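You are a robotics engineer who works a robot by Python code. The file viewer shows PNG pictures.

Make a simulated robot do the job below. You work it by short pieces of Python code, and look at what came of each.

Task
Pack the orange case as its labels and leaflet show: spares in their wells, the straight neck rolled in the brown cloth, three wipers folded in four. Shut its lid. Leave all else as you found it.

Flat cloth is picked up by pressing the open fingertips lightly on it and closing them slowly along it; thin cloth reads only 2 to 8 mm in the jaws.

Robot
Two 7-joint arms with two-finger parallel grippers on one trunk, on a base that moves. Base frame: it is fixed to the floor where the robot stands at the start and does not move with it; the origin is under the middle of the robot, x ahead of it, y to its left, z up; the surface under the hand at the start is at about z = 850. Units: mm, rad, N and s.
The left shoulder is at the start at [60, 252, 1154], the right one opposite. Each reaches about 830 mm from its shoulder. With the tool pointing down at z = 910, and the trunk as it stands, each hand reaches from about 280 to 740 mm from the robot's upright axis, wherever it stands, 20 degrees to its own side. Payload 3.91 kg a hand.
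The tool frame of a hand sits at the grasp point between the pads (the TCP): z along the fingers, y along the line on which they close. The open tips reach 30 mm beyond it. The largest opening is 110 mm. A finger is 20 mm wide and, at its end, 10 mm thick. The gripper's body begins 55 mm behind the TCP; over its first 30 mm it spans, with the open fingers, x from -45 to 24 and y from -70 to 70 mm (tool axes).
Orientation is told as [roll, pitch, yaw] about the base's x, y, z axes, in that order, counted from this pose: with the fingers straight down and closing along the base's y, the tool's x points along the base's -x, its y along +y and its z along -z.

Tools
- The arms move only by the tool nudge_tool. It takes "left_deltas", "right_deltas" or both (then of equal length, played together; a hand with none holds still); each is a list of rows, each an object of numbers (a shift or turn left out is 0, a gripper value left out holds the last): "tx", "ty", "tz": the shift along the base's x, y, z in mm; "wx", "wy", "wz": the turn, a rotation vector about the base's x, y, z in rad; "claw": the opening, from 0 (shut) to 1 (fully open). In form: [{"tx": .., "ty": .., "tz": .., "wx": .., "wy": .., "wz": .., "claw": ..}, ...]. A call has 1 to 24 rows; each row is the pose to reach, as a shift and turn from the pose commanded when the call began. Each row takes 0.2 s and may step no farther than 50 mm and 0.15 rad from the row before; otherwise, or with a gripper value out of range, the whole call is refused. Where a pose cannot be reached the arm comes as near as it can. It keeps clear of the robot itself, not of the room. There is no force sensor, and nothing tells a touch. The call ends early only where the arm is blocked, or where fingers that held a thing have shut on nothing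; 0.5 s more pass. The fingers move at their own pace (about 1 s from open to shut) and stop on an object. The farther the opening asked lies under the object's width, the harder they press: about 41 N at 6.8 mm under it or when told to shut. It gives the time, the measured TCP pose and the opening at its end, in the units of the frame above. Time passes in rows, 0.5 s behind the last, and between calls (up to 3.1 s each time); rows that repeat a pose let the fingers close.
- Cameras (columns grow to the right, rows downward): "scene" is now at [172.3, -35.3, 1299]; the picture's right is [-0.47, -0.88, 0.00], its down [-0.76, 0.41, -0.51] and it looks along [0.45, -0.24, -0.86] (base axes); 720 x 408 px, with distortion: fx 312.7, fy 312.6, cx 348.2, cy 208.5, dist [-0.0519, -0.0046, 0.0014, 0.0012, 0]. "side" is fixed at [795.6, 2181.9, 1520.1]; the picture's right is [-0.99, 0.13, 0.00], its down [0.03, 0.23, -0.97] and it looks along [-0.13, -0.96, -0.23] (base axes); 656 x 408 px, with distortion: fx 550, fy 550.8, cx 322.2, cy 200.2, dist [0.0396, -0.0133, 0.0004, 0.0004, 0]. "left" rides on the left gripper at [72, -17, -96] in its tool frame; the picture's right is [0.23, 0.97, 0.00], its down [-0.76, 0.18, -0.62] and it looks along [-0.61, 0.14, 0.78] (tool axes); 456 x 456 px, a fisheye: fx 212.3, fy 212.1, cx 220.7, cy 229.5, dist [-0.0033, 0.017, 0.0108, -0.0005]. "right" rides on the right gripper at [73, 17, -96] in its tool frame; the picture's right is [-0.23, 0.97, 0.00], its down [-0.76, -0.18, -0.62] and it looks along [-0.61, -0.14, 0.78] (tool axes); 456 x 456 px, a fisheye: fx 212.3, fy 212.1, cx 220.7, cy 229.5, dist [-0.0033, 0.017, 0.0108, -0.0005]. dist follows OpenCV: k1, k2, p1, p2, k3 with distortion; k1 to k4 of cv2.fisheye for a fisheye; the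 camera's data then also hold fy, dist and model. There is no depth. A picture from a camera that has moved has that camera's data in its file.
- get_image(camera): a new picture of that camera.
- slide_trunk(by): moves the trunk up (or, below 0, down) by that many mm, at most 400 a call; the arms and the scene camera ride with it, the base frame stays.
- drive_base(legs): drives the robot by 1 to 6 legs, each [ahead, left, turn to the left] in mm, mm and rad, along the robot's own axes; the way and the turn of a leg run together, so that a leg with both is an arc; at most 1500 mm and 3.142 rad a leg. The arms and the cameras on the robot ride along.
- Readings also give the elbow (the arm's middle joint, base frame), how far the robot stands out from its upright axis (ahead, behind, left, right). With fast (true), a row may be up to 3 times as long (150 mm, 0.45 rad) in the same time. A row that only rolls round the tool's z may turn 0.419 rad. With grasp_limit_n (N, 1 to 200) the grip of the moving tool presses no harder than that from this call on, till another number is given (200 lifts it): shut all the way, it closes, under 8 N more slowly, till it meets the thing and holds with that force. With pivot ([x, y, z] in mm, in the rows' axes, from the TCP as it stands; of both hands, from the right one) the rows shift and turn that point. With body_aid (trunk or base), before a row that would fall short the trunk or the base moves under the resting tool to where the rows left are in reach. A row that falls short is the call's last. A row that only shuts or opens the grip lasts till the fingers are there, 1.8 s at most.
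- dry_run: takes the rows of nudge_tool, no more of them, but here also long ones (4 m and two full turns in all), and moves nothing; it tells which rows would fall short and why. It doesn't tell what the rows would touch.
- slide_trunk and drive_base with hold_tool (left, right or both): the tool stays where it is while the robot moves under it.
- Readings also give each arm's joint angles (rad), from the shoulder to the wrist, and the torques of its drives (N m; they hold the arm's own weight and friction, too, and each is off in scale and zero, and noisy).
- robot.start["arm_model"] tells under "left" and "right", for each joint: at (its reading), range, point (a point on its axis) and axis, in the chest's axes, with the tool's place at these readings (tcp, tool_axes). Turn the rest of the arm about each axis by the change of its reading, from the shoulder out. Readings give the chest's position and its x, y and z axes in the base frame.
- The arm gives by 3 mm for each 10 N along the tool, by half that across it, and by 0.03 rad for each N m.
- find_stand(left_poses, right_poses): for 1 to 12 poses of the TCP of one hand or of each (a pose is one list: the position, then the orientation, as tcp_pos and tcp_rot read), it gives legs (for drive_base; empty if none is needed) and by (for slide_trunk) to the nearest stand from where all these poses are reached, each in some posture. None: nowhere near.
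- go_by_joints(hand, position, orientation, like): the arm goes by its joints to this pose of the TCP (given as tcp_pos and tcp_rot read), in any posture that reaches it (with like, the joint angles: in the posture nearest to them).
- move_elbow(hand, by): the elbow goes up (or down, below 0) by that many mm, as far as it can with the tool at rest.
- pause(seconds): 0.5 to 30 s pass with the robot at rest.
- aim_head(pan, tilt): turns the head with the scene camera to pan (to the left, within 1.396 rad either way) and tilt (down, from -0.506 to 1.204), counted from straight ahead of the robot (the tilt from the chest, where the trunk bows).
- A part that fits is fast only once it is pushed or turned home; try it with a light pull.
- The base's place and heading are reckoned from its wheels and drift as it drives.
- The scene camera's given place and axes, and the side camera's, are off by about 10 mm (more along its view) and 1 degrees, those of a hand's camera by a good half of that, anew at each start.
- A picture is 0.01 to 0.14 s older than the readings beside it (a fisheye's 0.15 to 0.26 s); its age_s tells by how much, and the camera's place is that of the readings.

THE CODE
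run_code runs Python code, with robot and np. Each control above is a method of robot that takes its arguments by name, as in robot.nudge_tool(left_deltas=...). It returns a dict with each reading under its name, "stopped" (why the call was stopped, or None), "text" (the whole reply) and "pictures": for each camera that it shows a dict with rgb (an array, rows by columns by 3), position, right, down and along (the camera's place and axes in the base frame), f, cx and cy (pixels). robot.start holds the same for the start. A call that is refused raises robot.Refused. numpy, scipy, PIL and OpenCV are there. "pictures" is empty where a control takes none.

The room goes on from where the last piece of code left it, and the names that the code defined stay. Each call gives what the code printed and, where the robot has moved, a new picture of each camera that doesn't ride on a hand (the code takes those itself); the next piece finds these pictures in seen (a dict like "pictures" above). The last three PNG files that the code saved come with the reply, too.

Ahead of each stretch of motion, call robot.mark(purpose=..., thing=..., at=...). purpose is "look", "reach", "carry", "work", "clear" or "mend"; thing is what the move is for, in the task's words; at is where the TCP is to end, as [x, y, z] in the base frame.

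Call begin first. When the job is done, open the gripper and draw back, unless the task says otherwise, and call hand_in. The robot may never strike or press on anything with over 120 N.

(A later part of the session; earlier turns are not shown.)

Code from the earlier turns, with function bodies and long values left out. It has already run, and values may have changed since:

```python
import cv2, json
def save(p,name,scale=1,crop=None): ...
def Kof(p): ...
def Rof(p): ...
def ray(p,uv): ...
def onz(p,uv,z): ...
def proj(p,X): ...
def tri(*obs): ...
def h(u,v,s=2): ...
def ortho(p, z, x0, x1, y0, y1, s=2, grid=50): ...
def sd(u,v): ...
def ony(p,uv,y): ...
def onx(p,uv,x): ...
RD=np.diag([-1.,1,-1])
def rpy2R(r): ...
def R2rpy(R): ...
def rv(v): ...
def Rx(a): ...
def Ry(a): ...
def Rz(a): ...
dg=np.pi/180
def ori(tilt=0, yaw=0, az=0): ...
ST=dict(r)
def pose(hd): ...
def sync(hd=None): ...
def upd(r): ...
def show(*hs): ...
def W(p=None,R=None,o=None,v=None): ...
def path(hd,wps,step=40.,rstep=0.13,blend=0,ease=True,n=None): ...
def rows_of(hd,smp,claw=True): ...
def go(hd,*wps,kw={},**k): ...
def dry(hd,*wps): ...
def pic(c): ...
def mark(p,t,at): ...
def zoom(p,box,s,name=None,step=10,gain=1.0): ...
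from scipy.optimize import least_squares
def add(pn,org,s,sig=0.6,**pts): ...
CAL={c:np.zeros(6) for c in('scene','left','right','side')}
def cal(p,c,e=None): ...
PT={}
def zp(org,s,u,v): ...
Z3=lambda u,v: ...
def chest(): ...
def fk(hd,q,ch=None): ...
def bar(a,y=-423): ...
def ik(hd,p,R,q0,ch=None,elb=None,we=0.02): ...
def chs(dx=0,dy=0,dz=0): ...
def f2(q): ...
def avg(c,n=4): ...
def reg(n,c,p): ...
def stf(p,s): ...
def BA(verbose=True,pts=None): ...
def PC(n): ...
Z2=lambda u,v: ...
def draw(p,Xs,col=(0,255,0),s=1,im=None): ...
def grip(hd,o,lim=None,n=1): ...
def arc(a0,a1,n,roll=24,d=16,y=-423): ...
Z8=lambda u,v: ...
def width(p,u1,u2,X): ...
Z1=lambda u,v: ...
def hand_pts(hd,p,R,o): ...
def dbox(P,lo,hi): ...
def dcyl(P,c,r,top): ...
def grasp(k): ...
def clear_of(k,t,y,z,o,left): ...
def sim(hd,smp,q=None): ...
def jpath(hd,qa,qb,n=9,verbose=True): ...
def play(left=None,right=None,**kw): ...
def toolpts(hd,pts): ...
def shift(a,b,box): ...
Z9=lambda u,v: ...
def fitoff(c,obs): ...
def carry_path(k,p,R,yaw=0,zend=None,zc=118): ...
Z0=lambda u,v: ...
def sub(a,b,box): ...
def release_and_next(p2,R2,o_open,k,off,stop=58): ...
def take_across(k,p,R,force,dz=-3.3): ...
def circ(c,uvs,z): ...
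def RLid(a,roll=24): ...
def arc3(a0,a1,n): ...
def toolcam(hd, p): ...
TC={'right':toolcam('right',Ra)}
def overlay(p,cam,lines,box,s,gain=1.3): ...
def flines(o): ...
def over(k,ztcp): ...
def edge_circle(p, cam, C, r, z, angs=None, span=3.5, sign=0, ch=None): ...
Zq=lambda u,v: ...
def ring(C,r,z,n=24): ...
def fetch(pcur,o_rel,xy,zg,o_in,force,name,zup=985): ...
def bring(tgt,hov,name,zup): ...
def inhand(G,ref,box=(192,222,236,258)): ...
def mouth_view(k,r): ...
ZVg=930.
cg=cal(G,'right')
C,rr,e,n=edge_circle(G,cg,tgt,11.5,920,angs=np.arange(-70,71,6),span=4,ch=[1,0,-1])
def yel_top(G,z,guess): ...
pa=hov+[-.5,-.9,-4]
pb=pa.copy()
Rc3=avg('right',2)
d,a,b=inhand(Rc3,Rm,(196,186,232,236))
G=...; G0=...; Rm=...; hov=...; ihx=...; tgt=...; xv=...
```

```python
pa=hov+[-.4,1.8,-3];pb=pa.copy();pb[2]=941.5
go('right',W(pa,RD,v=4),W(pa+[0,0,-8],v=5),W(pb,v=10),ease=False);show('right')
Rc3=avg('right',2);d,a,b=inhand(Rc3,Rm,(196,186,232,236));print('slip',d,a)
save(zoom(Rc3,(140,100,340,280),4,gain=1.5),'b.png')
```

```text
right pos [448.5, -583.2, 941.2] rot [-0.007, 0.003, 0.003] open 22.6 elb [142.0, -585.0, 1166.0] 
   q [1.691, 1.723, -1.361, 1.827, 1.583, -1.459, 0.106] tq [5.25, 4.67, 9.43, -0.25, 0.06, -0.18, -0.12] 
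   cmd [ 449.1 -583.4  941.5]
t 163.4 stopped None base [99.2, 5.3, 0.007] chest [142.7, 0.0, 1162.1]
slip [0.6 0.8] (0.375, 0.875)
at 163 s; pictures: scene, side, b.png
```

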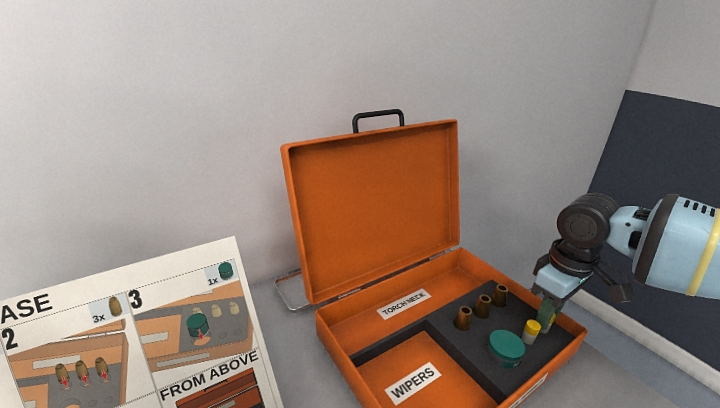

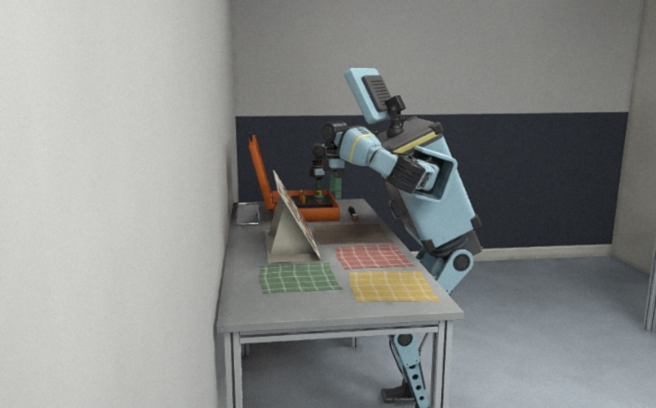

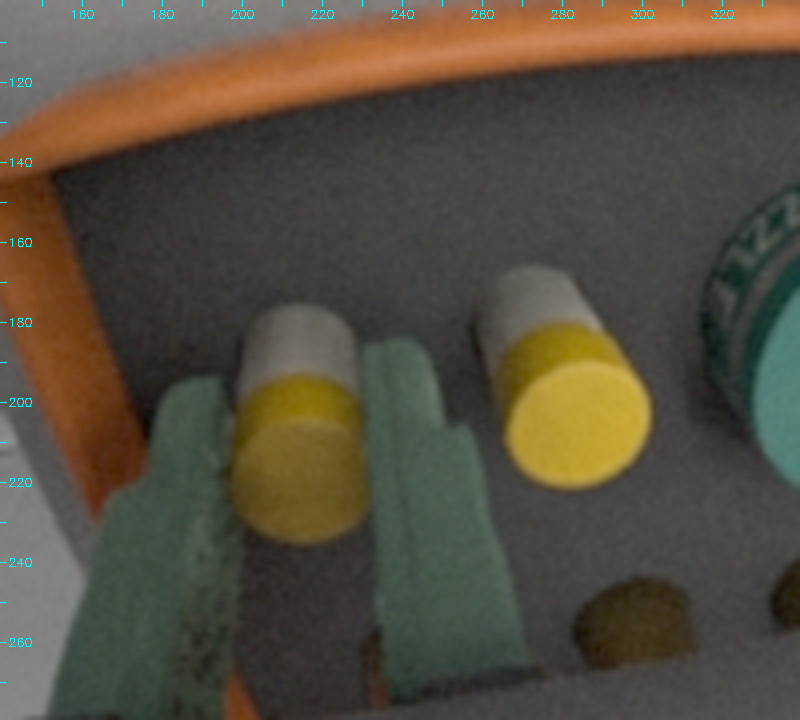

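```python
mark('clear','spare in its well',pb+[0,0,60]);play(right=[(pb,RD,35)])
RN=Rz(85.6*dg)@RD
mark('reach','straight neck',[319,-306,886])
go('right',W(np.r_[pb[:2],985],v=35),W([455,-540,1020],Rz(15*dg)@RD,50),W([478,-280,1030],RN,56),blend=.5,step=45);show('right')
Rw=avg('right',3);Sw=avg('scene',3)
r=upd(robot.drive_base(legs=[[-160,-30,-0.007]]));sync();print(r['stopped'],r['robot x, y, heading'])
upd(robot.aim_head(pan=-0.2,tilt=0.9));sync()
show()
S10=avg('scene',4);R10=avg('right',3)
save(S10,'s.png',2);save(R10,'r.png',2);save(Rw,'a.png',2)
```

```text
right pos [477.7, -279.3, 1030.2] rot [-0.002, 0.005, 1.503] open 56.6 elb [330.8, -538.9, 1146.1] 
   q [1.902, 1.121, -1.21, 2.272, 1.703, -1.806, -0.346] tq [10.12, 1.38, 7.88, -0.71, -0.01, -0.01, -0.1] 
   cmd [ 478. -280. 1030.]
t 167.2 stopped None base [99.1, 5.3, 0.007] chest [142.7, 0.0, 1162.0]
None [-57.6, -29.6, -0.007]
left pos [341.8, 299.0, 1130.1] rot [0.002, 0.003, -0.009] open 110.0 elb [154.0, 514.9, 1207.9] 
   q [2.325, 1.159, -1.401, 2.037, -1.236, 1.918, -2.197] tq [11.13, 0.19, 6.24, -1.83, 0.3, -0.34, -0.36] 
   cmd [ 341.8  299.  1130.1]
right pos [314.9, -310.6, 1029.9] rot [-0.002, 0.005, 1.494] open 56.6 elb [165.9, -570.1, 1146.1] 
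   q [1.901, 1.124, -1.21, 2.272, 1.703, -1.805, -0.344] tq [10.33, 0.74, 7.63, -0.52, 0.0, -0.09, -0.08] 
   cmd [ 314.9 -310.6 1029.9]
t 170.2 stopped None base [-58.0, -29.7, -0.007] chest [-18.6, -28.7, 1162.0]
at 170 s; pictures: scene, side, s.png, r.png, a.png
```

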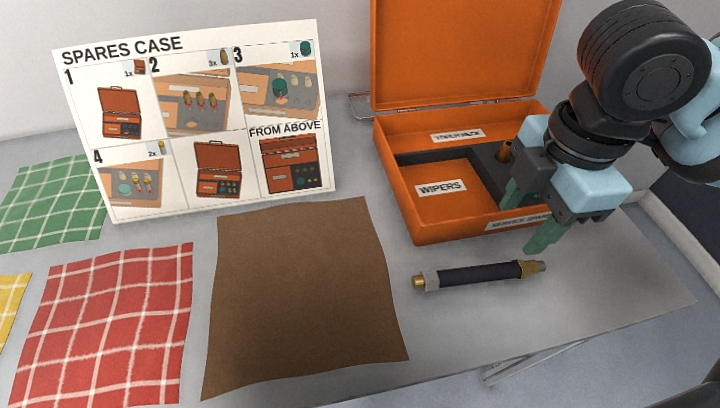

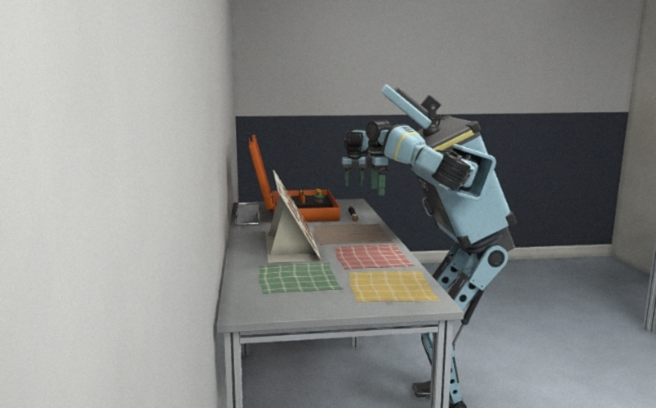

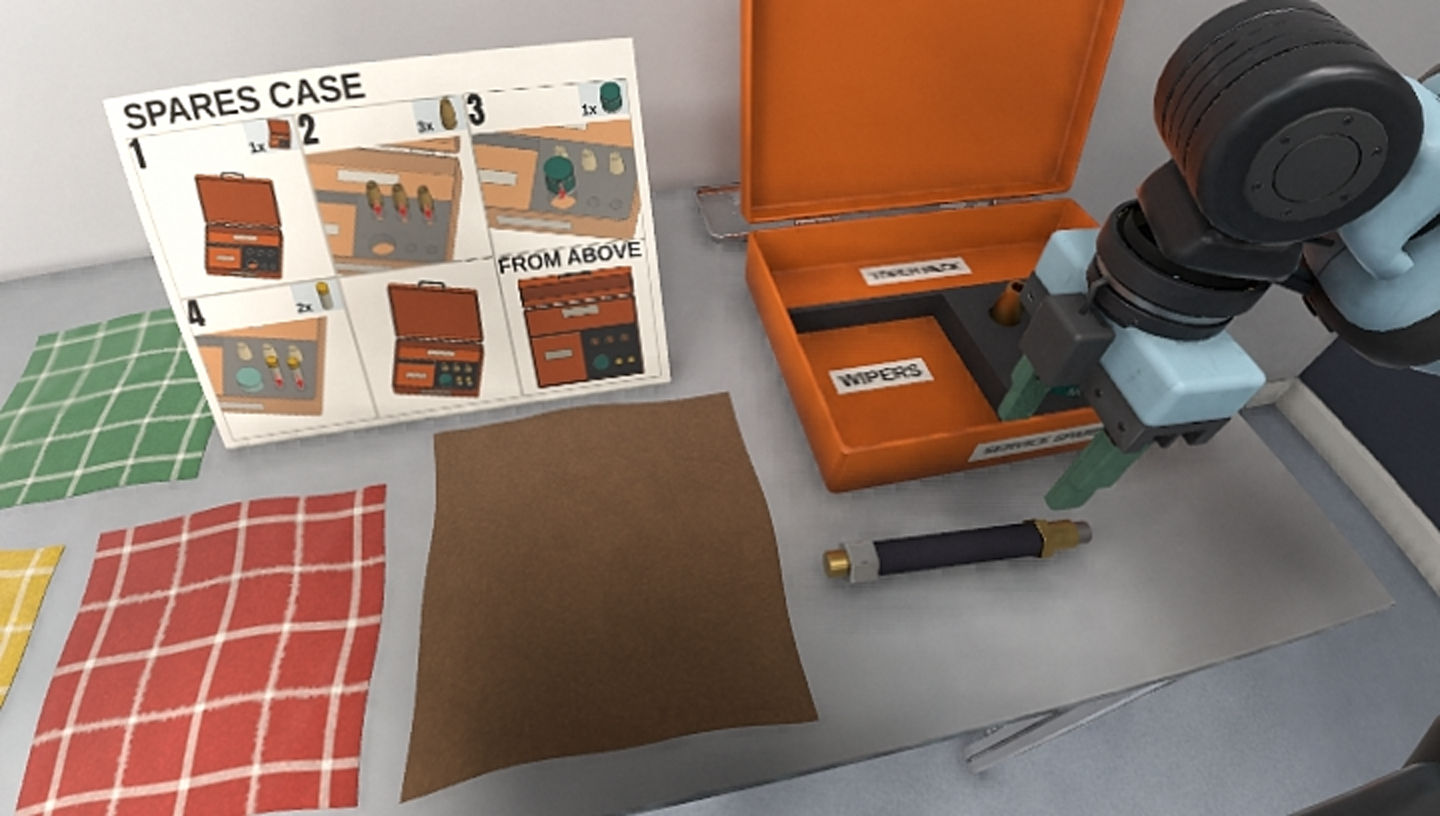

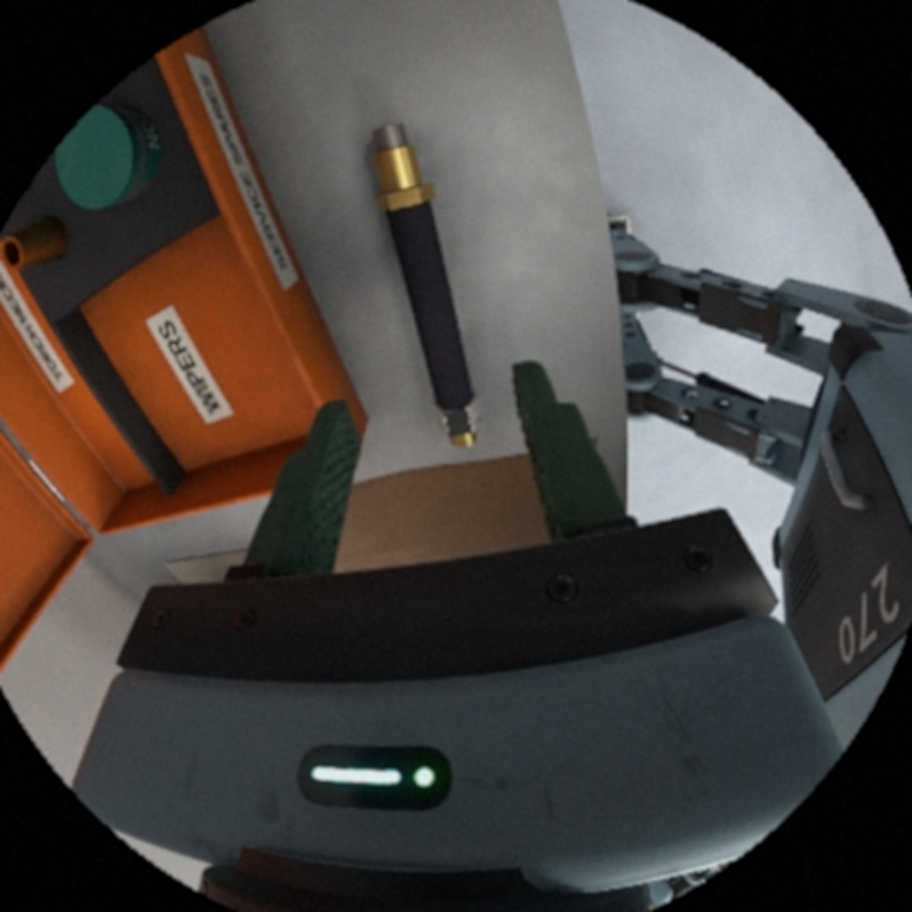

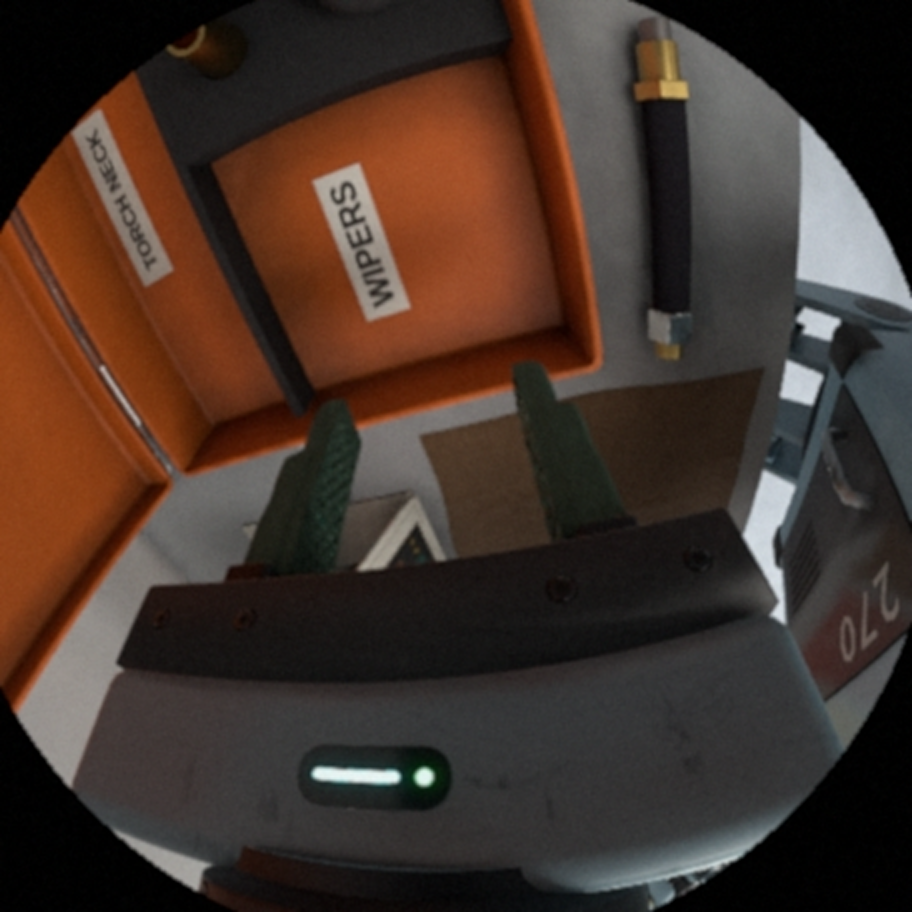

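```python
def pnp(c,obs,st=(8,8,6),sr=.012,verbose=True):
    # returns corrected camera (in the world frame of PT) and the offset told-world at the camera
    def mk(x):
        q=dict(c);R=rv(x[3:]);q['position']=c['position']+x[:3]
        for k in('right','down','along'): q[k]=R@c[k]
        return q
    X=np.array([PT[k] for k in obs]);U=np.array(list(obs.values()))
    f=lambda x: np.r_[(proj(mk(x),X)-U).ravel()/.7,x[:3]/st,x[3:]/sr]
    s=least_squares(f,np.zeros(6),loss='soft_l1',f_scale=2);q=mk(s.x)
    if verbose: print('pnp d',s.x[:3],'rot',(s.x[3:]/dg).round(2).tolist(),'res',np.abs(s.fun[:-6]*.7).max().round(1))
    q['told2w']=lambda P,x=s.x,o=c['position']: (np.array(P,float)-o)@rv(x[3:]).T+o+x[:3]
    q['w2told']=lambda P,x=s.x,o=c['position']: (np.array(P,float)-o-x[:3])@rv(x[3:])+o
    return q
def H2(**k): return {a:h(*b) for a,b in k.items()}
cs10=pnp(cal(S10,'scene'),H2(wFL=(829,371),wFR=(920,358),wNR=(934,379),wNL=(840,394),tFL=(860,266),tFR=(961,257),tNR=(972,274),tNL=(869,285),lBR=(671,381),lBL=(226,448),bFR=(728,392),bFL=(434,434),rFR=(386,485),rFL=(99,534),gNR=(197,479),yFR=(65,546),tcorner=(1394,604)))
cr10=pnp(cal(R10,'right'),H2(wFL=(208,424),wNL=(234,415),wNR=(172,306),wFR=(146,320),tNL=(74,384),tFL=(57,394),sTL=(284,291),sBL=(298,285),cNL=(335,434)) if False else H2(wFL=(208,424),wNL=(234,415),wNR=(172,306),wFR=(146,320),tNL=(74,384),tFL=(57,394)))
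crw=pnp(cal(Rw,'right'),H2(wFL=(368,321),wNL=(411,308),wNR=(358,163),wFR=(313,180),tNL=(174,270),tFL=(145,287),tNR=(100,109),tFR=(71,131),bFR=(420,434),lBR=(413,491),cNL=(602,368)))
for nm,q in(('R10',cr10),):print('tcp world',q['told2w'](pose('right')[0]))
print('tcp world at Rw',crw['told2w']([477.7,-279.3,1030.2]))
print('neck R',tri((cs10,h(1089,531)),(cr10,h(388,127)),(crw,h(655,22))),'L',tri((cs10,h(829,565)),(cr10,h(463,444)),(crw,h(669,356))))
print('sleeve ends',tri((cr10,h(409,208)),(crw,h(663,100))),tri((cr10,h(455,405)),(crw,h(671,311))))
print('sleeve',width(cr10,h(404,290),h(448,282),[320,-310,871]),width(crw,h(647,200),h(692,200),[320,-310,871]),'hex',width(cr10,h(381,203),h(435,191),[313,-372,871]),width(cr10,h(441,422),h(481,414),[326,-222,871]))
BC=onz(cs10,[h(401,802),h(510,768),h(670,741),h(818,720)],854.6);print(BC)
save(ortho(cs10,854.6,170,600,-480,450,1.5),'a.png')
```

```text
pnp d [ 0.1 -2.8  0.7] rot [-0.0, 0.06, -0.04] res 1.2
pnp d [2.6 2.4 0.9] rot [-0.03, 0.17, 0.47] res 0.6
pnp d [0.  3.2 1.9] rot [0.2, -0.12, 0.39] res 1.5
tcp world [ 316.6 -308.  1030.7]
tcp world at Rw [ 477.4 -275.7 1032.4]
neck R (array([ 311. , -415.6,  871.6]), array([1.8, 0.9, 1.1])) L (array([ 328.2, -196.9,  872. ]), array([3.1, 2.7, 0.4]))
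sleeve ends (array([ 315.8, -367.2,  871.9]), array([1.2, 1.2])) (array([ 327.1, -231.9,  874.4]), array([0.5, 0.5]))
sleeve 27.26422441981954 28.395241853148413 hex 31.227654996643782 28.99129275506507
[[ 225.9  122.3  854.6]
 [ 233.9   51.2  854.6]
 [ 230.3  -55.9  854.6]
 [ 223.  -158.4  854.6]]
at 170 s; pictures: a.png
```

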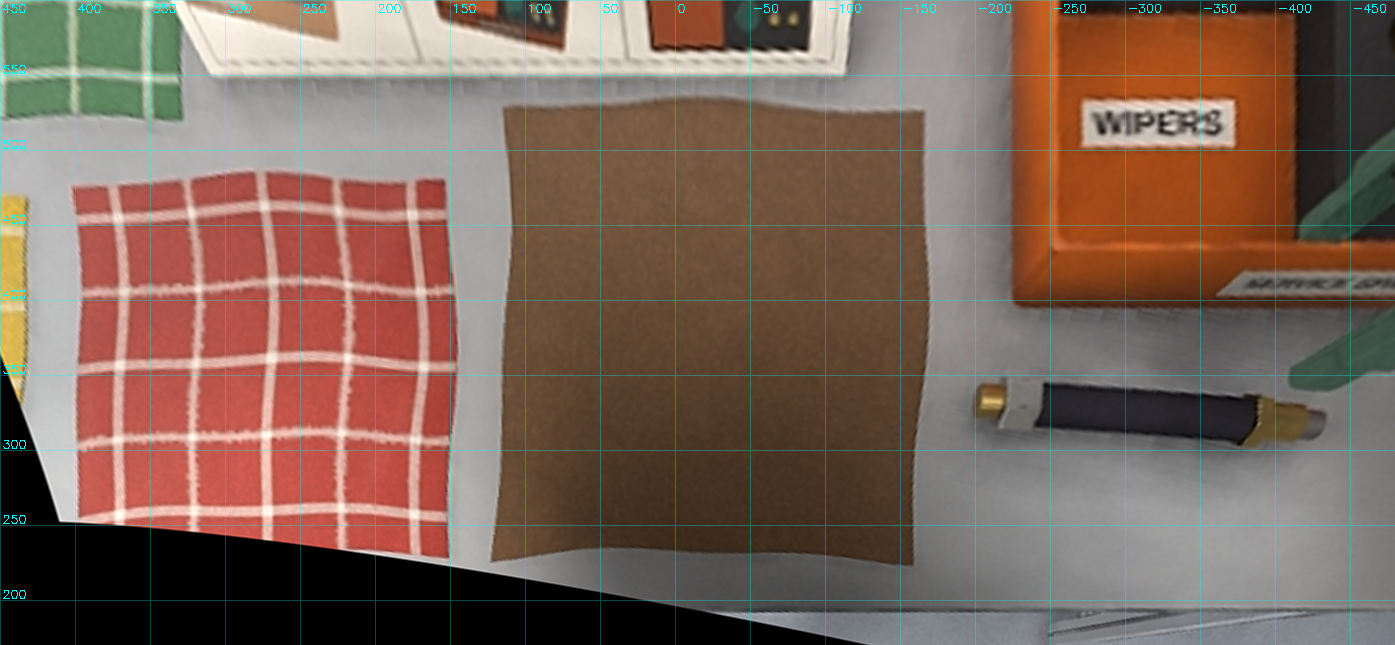

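```python
RN=Rz(85.3*dg)@RD
pn=np.array([318.2,-308.5,888.5])
mark('reach','straight neck',pn)
go('right',W(pn+[0,0,45],RN),W(pn,v=24),step=45);grip('right',0,25);print(ST['right_opening'],ST['right_tcp_pos'])
GN=avg('right',2)
if 24<ST['right_opening']<31:
    RN2=Rz(88.3*dg)@RD;pl=np.array([341,-25.5,890.])
    mark('carry','straight neck',pl)
    go('right',W(pn+[0,4,40],v=30),W(pn+[5,45,58],RN2),W(pl+[0,-45,55]),W(pl+[0,0,28],v=35),W(pl,v=12),blend=.5,step=45);show('right')
R11=avg('right',3);S11=avg('scene',3)
save(np.hstack([GN['rgb'],R11['rgb']]),'r.png',1.6)
```

```text
26.5 [317.9, -308.3, 887.9]
right pos [341.1, -25.0, 889.6] rot [0.002, 0.002, 1.539] open 26.5 elb [315.1, -331.8, 1062.0] 
   q [1.723, 0.237, -1.491, 1.848, 1.304, -1.656, 0.042] tq [16.25, -2.0, 10.11, 2.31, 0.11, 0.0, -0.07] 
   cmd [341.  -25.5 890. ]
t 176.0 stopped None base [-58.0, -29.7, -0.007] chest [-18.2, -28.6, 1161.7]
at 176 s; pictures: scene, side, r.png
```

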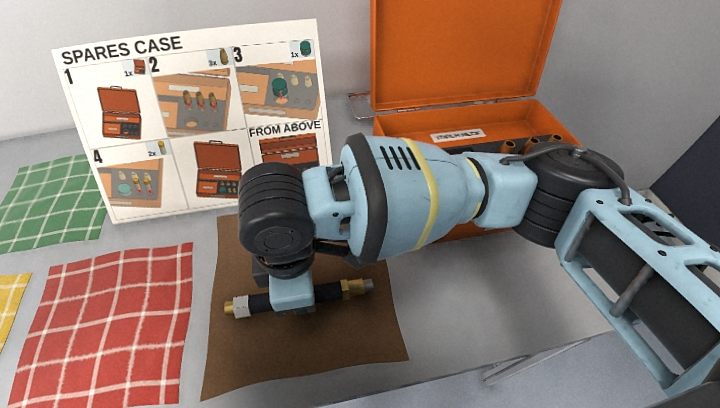

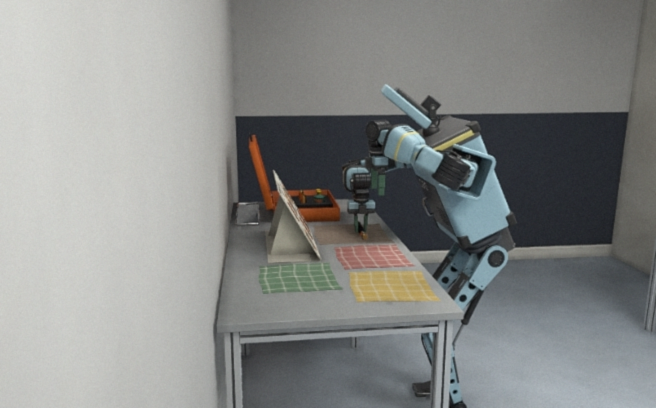

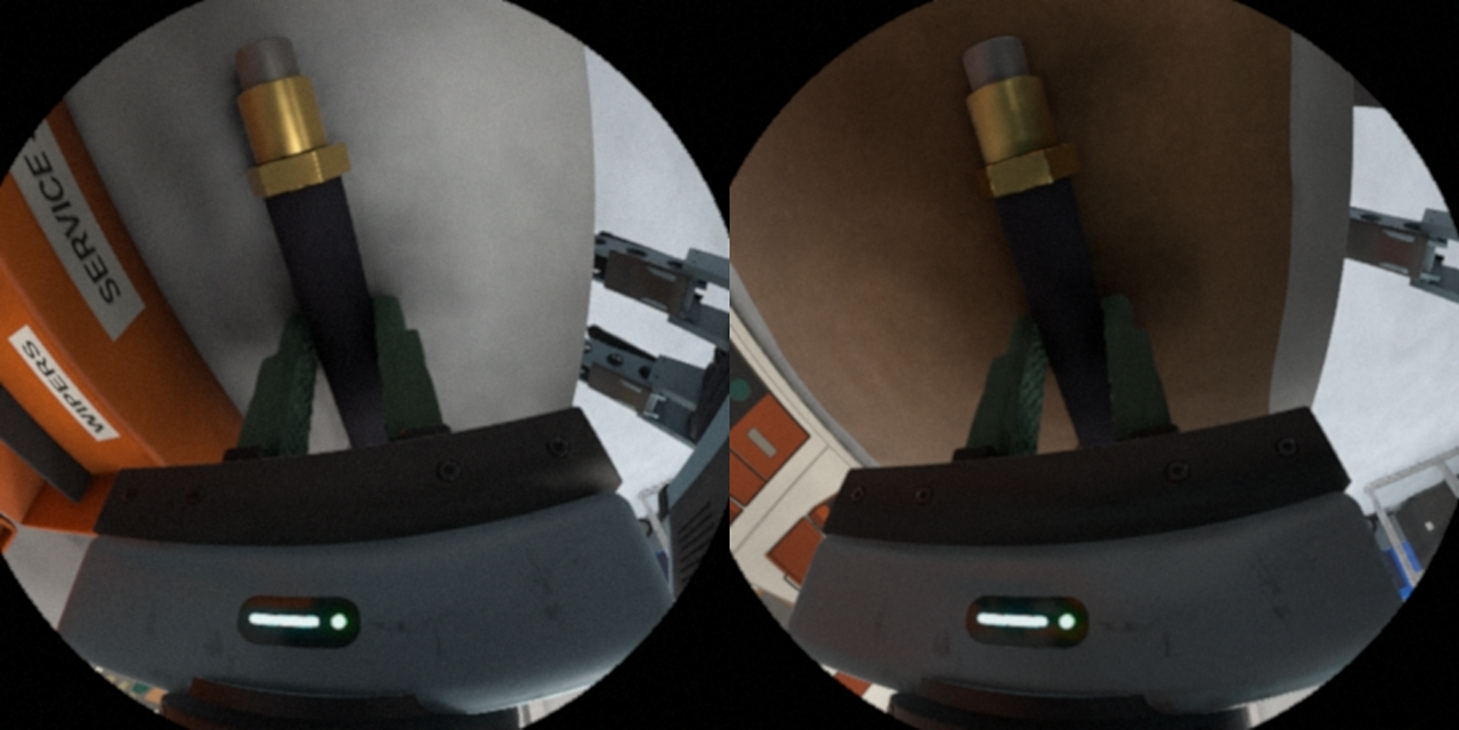

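```python
cs=cs10|{'rgb':S11['rgb']}
print(onz(cs,(225,308.5),872),onz(cs,(371,285.5),872))
L1=avg('left',4);TC['left']=toolcam('left',L1)
tl=cal(TC['left'],'left')
save(overlay(L1,tl,flines(110),(40,130,420,310),3.5),'a.png')
save(L1,'l.png',2)
```

```text
[338.7  87.3 872. ] [ 333.1 -130.9  872. ]
at 176 s; pictures: a.png, l.png
```

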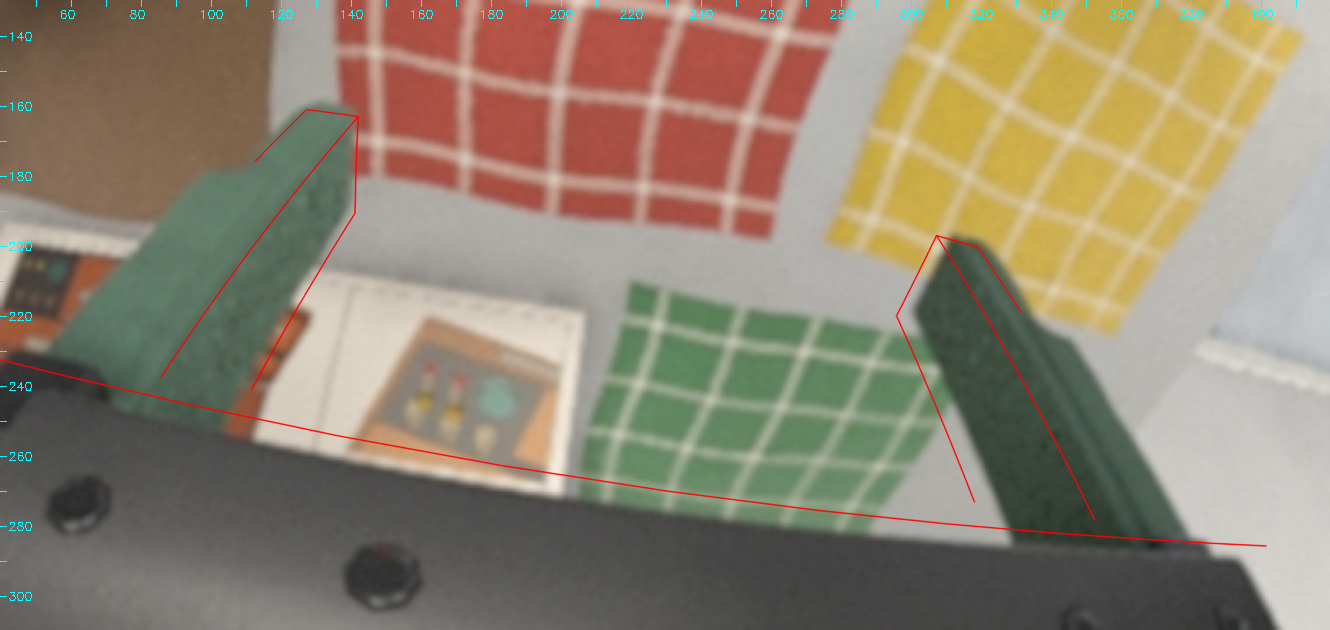

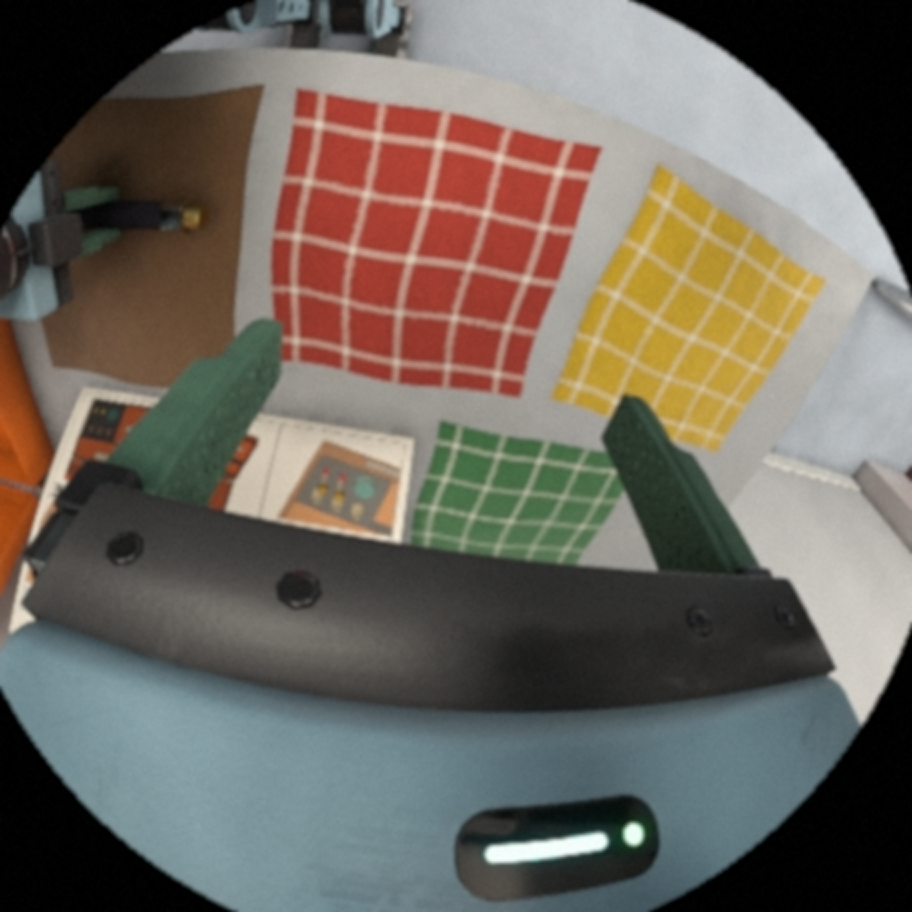

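```python
tc=cal(TC['right'],'right')
scr_r=[(82,309.3),(122.6,309.7),(280.9,293.8),(349.2,278.8)]
scr_l=[(62.2,273.6),(148.9,294.5),(349.3,310.2),(392.3,308.3)]
fr={(9.2,55,29.3):(295.4,175.9),(-9.2,55,29.3):(295.6,197.6),(9.2,-55,29.3):(140.4,207.6),(-9.2,-55,29.3):(149.6,226.6)}
fl={(9.2,-55,29.3):(140.6,161.5),(-9.2,-55,29.3):(139.5,187.2),(9.2,55,29.3):(311.7,197.2),(-9.2,55,29.3):(301,218.6)}
def f(x):
    cl=cal(TC['left'],'left',x[:6]);cr=cal(TC['right'],'right',x[6:12]);xs,zs,s1,s2=x[12:]
    S=np.array([(xs,-s2,zs),(xs,-s1,zs),(xs,s1,zs),(xs,s2,zs)])
    return np.r_[(proj(cl,S)-scr_l).ravel(),(proj(cr,S)-scr_r).ravel(),(proj(cl,np.array(list(fl)))-list(fl.values())).ravel(),(proj(cr,np.array(list(fr)))-list(fr.values())).ravel(),
       x[:3]/5,x[3:6]/.007,(x[6:9]-CAL['right'][:3])/1.5,(x[9:12]-CAL['right'][3:])/.003,(xs-24)/1.5]
s=least_squares(f,np.r_[CAL['left'],CAL['right'],24,-62,35,55]);print(s.x[:3],s.x[3:6]/dg,s.x[6:9],s.x[9:12]/dg,s.x[12:],np.abs(s.fun[:32]).max())
CAL['left']=s.x[:6]
cl1=pnp(cal(L1,'left'),H2(rFL=(521,396),rNL=(602,147),gNR=(441,421),yFR=(553,398),yNR=(660,165),yFL=(719,451),lBL=(414,436),lBR=(84,386),bFR=(54,365)))
print('left tcp world-told',cl1['told2w'](pose('left')[0])-pose('left')[0])
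def boxl(xr,yr,zr):
    C=np.array([[x,y,z] for x in xr for y in yr for z in zr],float);return [(C[i],C[j]) for i in range(8) for j in range(i) if (C[i]!=C[j]).sum()==1]
P10=np.array([316.6,-308,1030.7]);Rt=rpy2R([-0.002,0.005,1.502])
Ls=[(P10+Rt@a,P10+Rt@b) for a,b in boxl((-45,24),(-70,70),(-85,-55))+boxl((-45,-28),(-22,22),(-125,-60))+list(flines(56.6))]
save(overlay(S10,cs10,Ls,(490,60,670,270),5,1.5),'a.png')
```

```text
[-3.4  3.9 14.9] [-0.4 -0.1  0.3] [ 1.7 -1.6  0.6] [-0.1  0.4 -0.1] [ 23.4 -63.9  24.3  44.3] 1.1184342712396358
pnp d [-4.3 -6.   3.3] rot [-0.02, -0.64, 0.05] res 1.4
left tcp world-told [-3.4 -6.   4. ]
at 176 s; pictures: a.png
```

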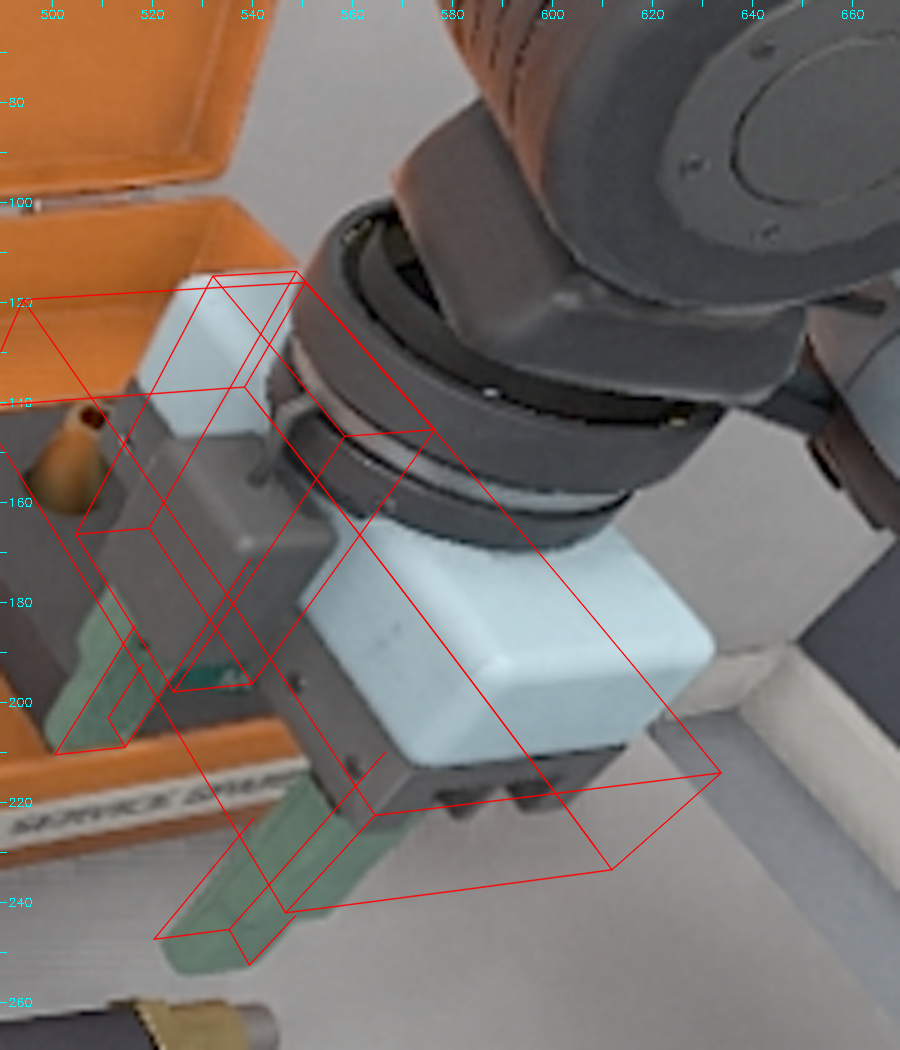

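```python
def hand_pts(hd,p,R,o):
    pts=[]
    def box(xr,yr,zr,n=4):
        g=np.stack(np.meshgrid(np.linspace(*xr,n),np.linspace(*yr,n),np.linspace(*zr,n)),-1).reshape(-1,3);pts.append(g)
    for s in(1,-1):
        box((-10,10),(s*o/2,s*(o/2+10)),(8,30));box((-10,10),(s*o/2,s*(o/2+17)),(-55,8),5)
    w=max(58,o/2+17);box((-24,24),(-w,w),(-102,-55),7);box((-45,-24),(-22,22),(-98,-55),4)
    s=1 if hd=='right' else -1
    al=np.array([-.61,-.14*s,.78]);ri=np.array([-.23*s,.97,0]);dn=np.array([-.76,-.18*s,-.62]);c=np.array([73,17*s,-96])
    pts.append(np.array([c+a*al+b*ri+d*dn for a in(3,-15,-32) for b in(-20,0,20) for d in(-18,0,18)]))
    a=np.linspace(0,2*np.pi,12,endpoint=False)
    for z,r in((-105,40),(-130,42),(-160,42),(-190,52),(-225,35)): pts.append(np.c_[r*np.cos(a),r*np.sin(a),np.full(12,z)])
    return np.vstack(pts)@R.T+p
from scipy.spatial import cKDTree
def hands_gap(L,Rr):
    n=max(len(L),len(Rr));L=L+[L[-1]]*(n-len(L));Rr=Rr+[Rr[-1]]*(n-len(Rr))
    return [round(cKDTree(hand_pts('left',*a)).query(hand_pts('right',*b))[0].min()) for a,b in zip(L,Rr)]
def dry2(L,Rr):
    n=max(len(L),len(Rr));L=L+[L[-1]]*(n-len(L));Rr=Rr+[Rr[-1]]*(n-len(Rr))
    return robot.dry_run(left_deltas=rows_of('left',L[:24]),right_deltas=rows_of('right',Rr[:24]))['text']
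RP=Rz(88.5*dg)@RD
OL=np.array([3.4,6,-4]);OR=np.array([-1,-2.5,-1.5])   # told - world
hl=np.array([261,63,910.])+OL;hr=np.array([256,-109,910.])+OR
mark('clear','straight neck',pl+[0,0,45]);play(right=[(pl,RN2,44)],grasp_limit_n=200)
Rr=path('right',[W(pl+[0,0,42],v=30),W(hr+[25,20,35],RP,30),W(hr,v=22)],blend=.4,step=30)
L=path('left',[W([300,150,1010],Rz(65*dg)@RD,45),W(hl+[0,8,40],RP,30),W(hl,v=22)],blend=.4,step=40)
print(len(L),len(Rr),hands_gap(L,Rr));t=dry2(L,Rr);print(t)
if 'every' in t:
    mark('reach','brown cloth, near edge',hr-[0,0,27]);play(left=L,right=Rr);show()
    La=avg('left',3);Ra=avg('right',3);Sa=avg('scene',3)
    save(La,'l.png',2);save(Ra,'r.png',2)
```

```text
15 8 [195, 183, 186, 191, 175, 161, 149, 134, 115, 91, 66, 51, 37, 34, 27]
every row is in reach
left pos [264.7, 69.3, 905.7] rot [0.0, -0.002, 1.546] open 30.0 elb [300.0, 372.2, 1142.9] 
   q [1.995, 0.555, -1.766, 2.321, -1.721, 1.433, 0.188] tq [13.42, 3.8, 6.67, 1.51, 0.36, -0.44, -0.49] 
   cmd [264.4  69.  906. ]
right pos [254.6, -111.9, 908.7] rot [0.0, -0.002, 1.548] open 30.8 elb [289.1, -417.0, 1061.1] 
   q [1.695, 0.503, -1.471, 2.318, 1.33, -1.714, 0.23] tq [11.83, 0.26, 7.43, 2.04, -0.04, -0.03, -0.04] 
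   cmd [ 255.  -111.5  908.5]
t 180.0 stopped None base [-58.0, -29.7, -0.007] chest [-18.4, -28.6, 1161.9]
at 180 s; pictures: scene, side, l.png, r.png
```

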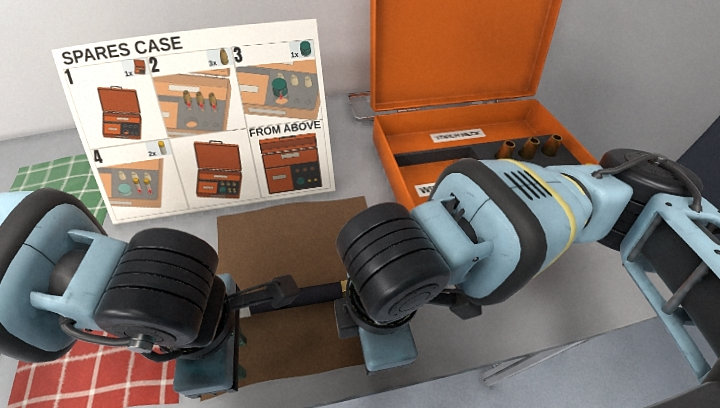

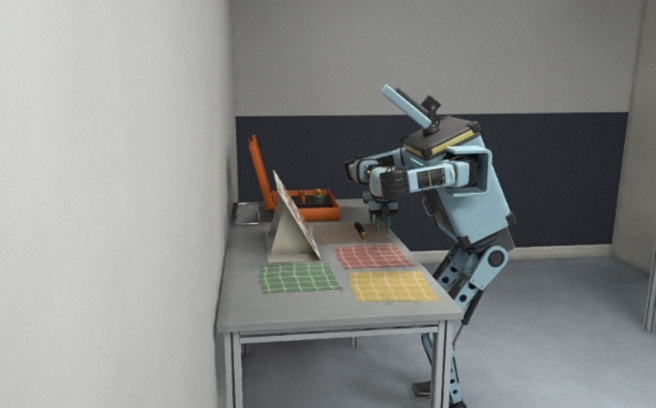

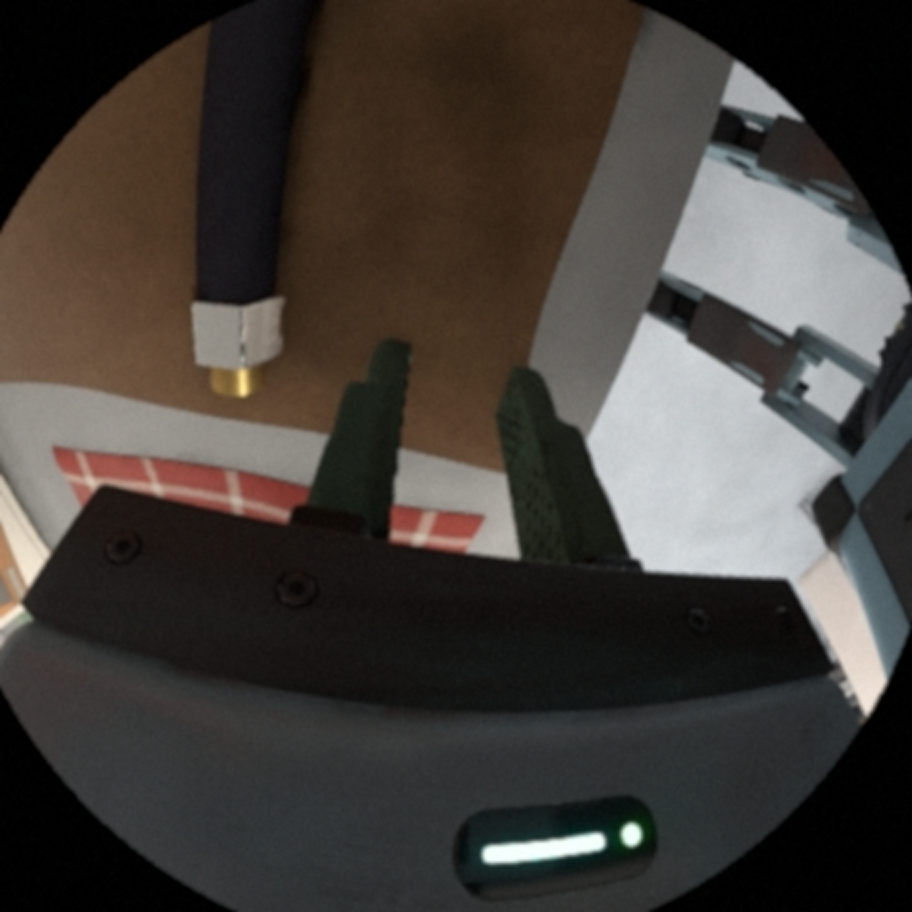

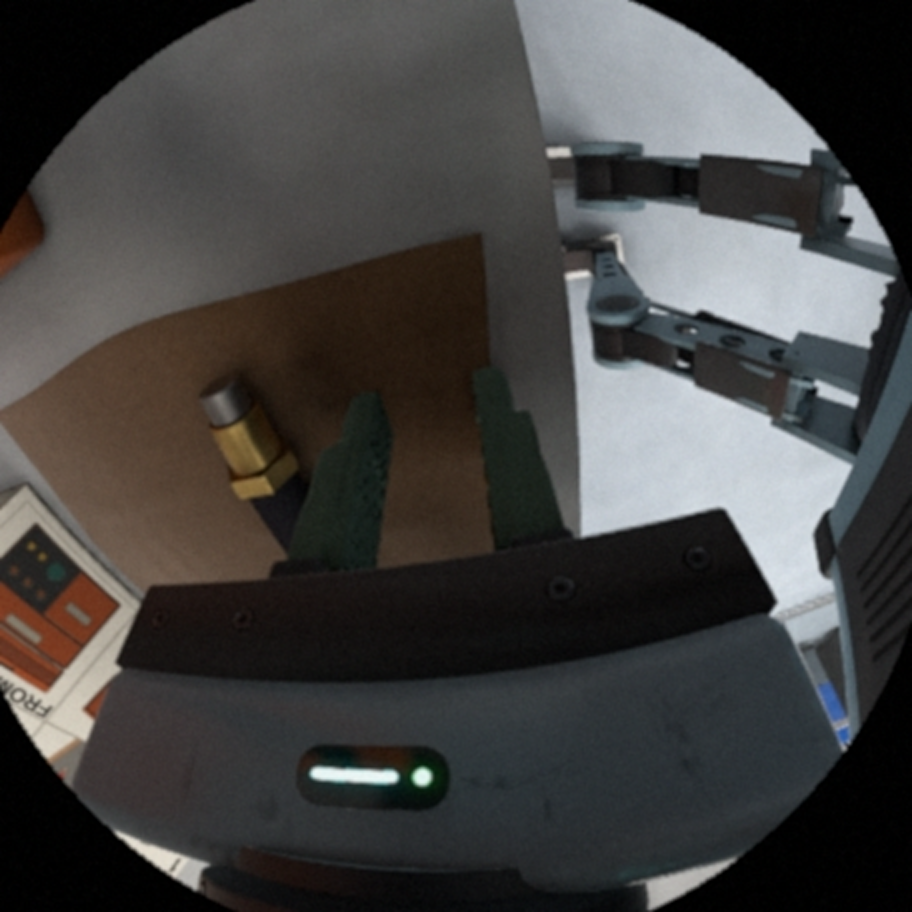

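```python
def masks(rgb):
    hsv=cv2.cvtColor(rgb,cv2.COLOR_RGB2HSV).astype(int);Hh,Ss,V=hsv[...,0],hsv[...,1],hsv[...,2]
    return Hh,Ss,V
def contour_world(cam,rgb,z,box,seed,sat=55):
    x0,x1,y0,y1=box;s=2
    im=ortho(cam|{'rgb':rgb},z,x0,x1,y0,y1,s,grid=0);_,Ss,V=masks(im)
    m=((Ss>sat)&(V>30)).astype(np.uint8);m=cv2.morphologyEx(m,cv2.MORPH_CLOSE,np.ones((19,19),np.uint8));m=cv2.morphologyEx(m,cv2.MORPH_OPEN,np.ones((7,7),np.uint8))
    cs_,_=cv2.findContours(m,cv2.RETR_EXTERNAL,cv2.CHAIN_APPROX_NONE)
    pt=((y1-seed[1])*s,(x1-seed[0])*s);c=[c for c in cs_ if cv2.pointPolygonTest(c,pt,False)>0][0][:,0].astype(float)
    return np.c_[x1-c[:,1]/s,y1-c[:,0]/s,np.full(len(c),z)]
def edge_pts(P,step=8):
    T=np.roll(P,-6,0)-np.roll(P,6,0);T/=np.linalg.norm(T,axis=1,keepdims=True)+1e-9;return P[::step],T[::step]
def line_pts(a,b,d=6):
    a=np.array(a,float);b=np.array(b,float);n=int(np.linalg.norm(b-a)/d);return np.linspace(a,b,n),np.tile((b-a)/np.linalg.norm(b-a),(n,1))
def hand_mask(hd,o):
    tcam=cal(TC[hd],hd);m=np.zeros((456,456),np.uint8);cv2.circle(m,(222,229),228,1,-1)
    for s in(1,-1):
        g=np.stack(np.meshgrid([-11,11],[s*(o/2-1.5),s*(o/2+19)],[-55,31]),-1).reshape(-1,3);cv2.fillConvexPoly(m,cv2.convexHull(proj(tcam,g).astype(np.int32)),0)
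    U=proj(tcam,np.linspace((25,-70,-55),(25,70,-55),20));cv2.fillPoly(m,[np.vstack([U,[[456,456],[0,456]]]).astype(np.int32)],0)
    return cv2.erode(m,np.ones((7,7),np.uint8))
def fit_edges(cam,rgb,sets,mask=None,spans=(9,5,3),st=(6,6,6),sr=.008,name=None):
    P=np.vstack([s[0] for s in sets]);T=np.vstack([s[1] for s in sets]);g=cv2.GaussianBlur(rgb.astype(np.float32),(0,0),.7)
    def mk(x):
        q=dict(cam);R=rv(x[3:]);q['position']=cam['position']+x[:3]
        for k in('right','down','along'): q[k]=R@cam[k]
        return q
    x=np.zeros(6);Hh,Wd=rgb.shape[:2]
    for sp in spans:
        q=mk(x);U=proj(q,P);D=proj(q,P+T)-U;D/=np.linalg.norm(D,axis=1,keepdims=True);N=np.c_[-D[:,1],D[:,0]]
        ok=(U[:,0]>sp+1)&(U[:,0]<Wd-sp-2)&(U[:,1]>sp+1)&(U[:,1]<Hh-sp-2)&(((P-q['position'])@q['along'])>20)
        if mask is not None: ok[ok]&=mask[U[ok,1].astype(int),U[ok,0].astype(int)]>0
        ts=np.linspace(-sp,sp,8*sp+1);S=(U[ok,None]+N[ok,None]*ts[None,:,None]).astype(np.float32)
        v=cv2.remap(g,S[...,0],S[...,1],cv2.INTER_CUBIC);d=np.linalg.norm(np.gradient(v,axis=1),axis=2);i=d.argmax(1);good=(i>1)&(i<len(ts)-2)&(d.max(1)>1.0)
        E=S[np.arange(len(i)),i][good];Pn=P[ok][good];Nn=N[ok][good]
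        s=least_squares(lambda x:np.r_[((proj(mk(x),Pn)-E)*Nn).sum(1)/1.5,x[:3]/st,x[3:]/sr],x,loss='cauchy',f_scale=1);x=s.x
    q=mk(x);print('edges',len(E),'d',x[:3],'rot',(x[3:]/dg).round(2).tolist(),'med',np.median(np.abs(s.fun[:-6])*1.5).round(2))
    q['told2w']=lambda P,x=x,o=cam['position']: (np.array(P,float)-o)@rv(x[3:]).T+o+x[:3]
    if name:
        im=cv2.resize(rgb,None,fx=2,fy=2,interpolation=cv2.INTER_CUBIC)
        for u in proj(q,Pn): cv2.circle(im,(int(round(u[0]*2+.5)),int(round(u[1]*2+.5))),1,(0,255,0),-1)
        save(im,name)
    return q
CB=contour_world(cs10,S10['rgb'],854.8,(200,545,-190,135),(380,-20))
CR=contour_world(cl1,L1['rgb'],854.8,(200,500,135,420),(350,270),sat=70)
CR2=contour_world(cs10,S10['rgb'],854.8,(200,500,135,420),(350,270),sat=70);CR2=CR2[(CR2[:,1]<200)|(CR2[:,0]>400)]
te=onz(cs10,[h(700,800),h(1000,722),h(1380,607)],854.4);print(te)
TE=line_pts((194.3,-640,854.4),(194.3,740,854.4));LB=line_pts(PT['lBL'],PT['lBR'])
ql=fit_edges(cal(La,'left'),La['rgb'],[edge_pts(CB),edge_pts(CR2),TE,LB],hand_mask('left',30),name='l.png')
qr=fit_edges(cal(Ra,'right'),Ra['rgb'],[edge_pts(CB),TE,LB],hand_mask('right',30),name='r.png')
for hd,q in(('left',ql),('right',qr)): print(hd,'tips world',q['told2w'](toolpts(hd,[(0,0,30)]))[0],'world-told',q['told2w'](toolpts(hd,[(0,0,30)]))[0]-toolpts(hd,[(0,0,30)])[0])
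```

```text
[[ 191.7  -68.6  854.4]
 [ 194.6 -282.8  854.4]
 [ 196.2 -645.1  854.4]]
edges 155 d [ 1.7 -6.7 11.5] rot [0.12, 0.51, 0.14] med 0.27
edges 154 d [6.5 2.6 5.4] rot [0.13, 3.04, 0.98] med 0.36
left tips world [265.2  62.9 887.5] world-told [ 0.5 -6.5 11.8]
right tips world [ 253.2 -108.7  883.4] world-told [-1.4  3.2  4.7]
at 180 s; pictures: l.png, r.png
```

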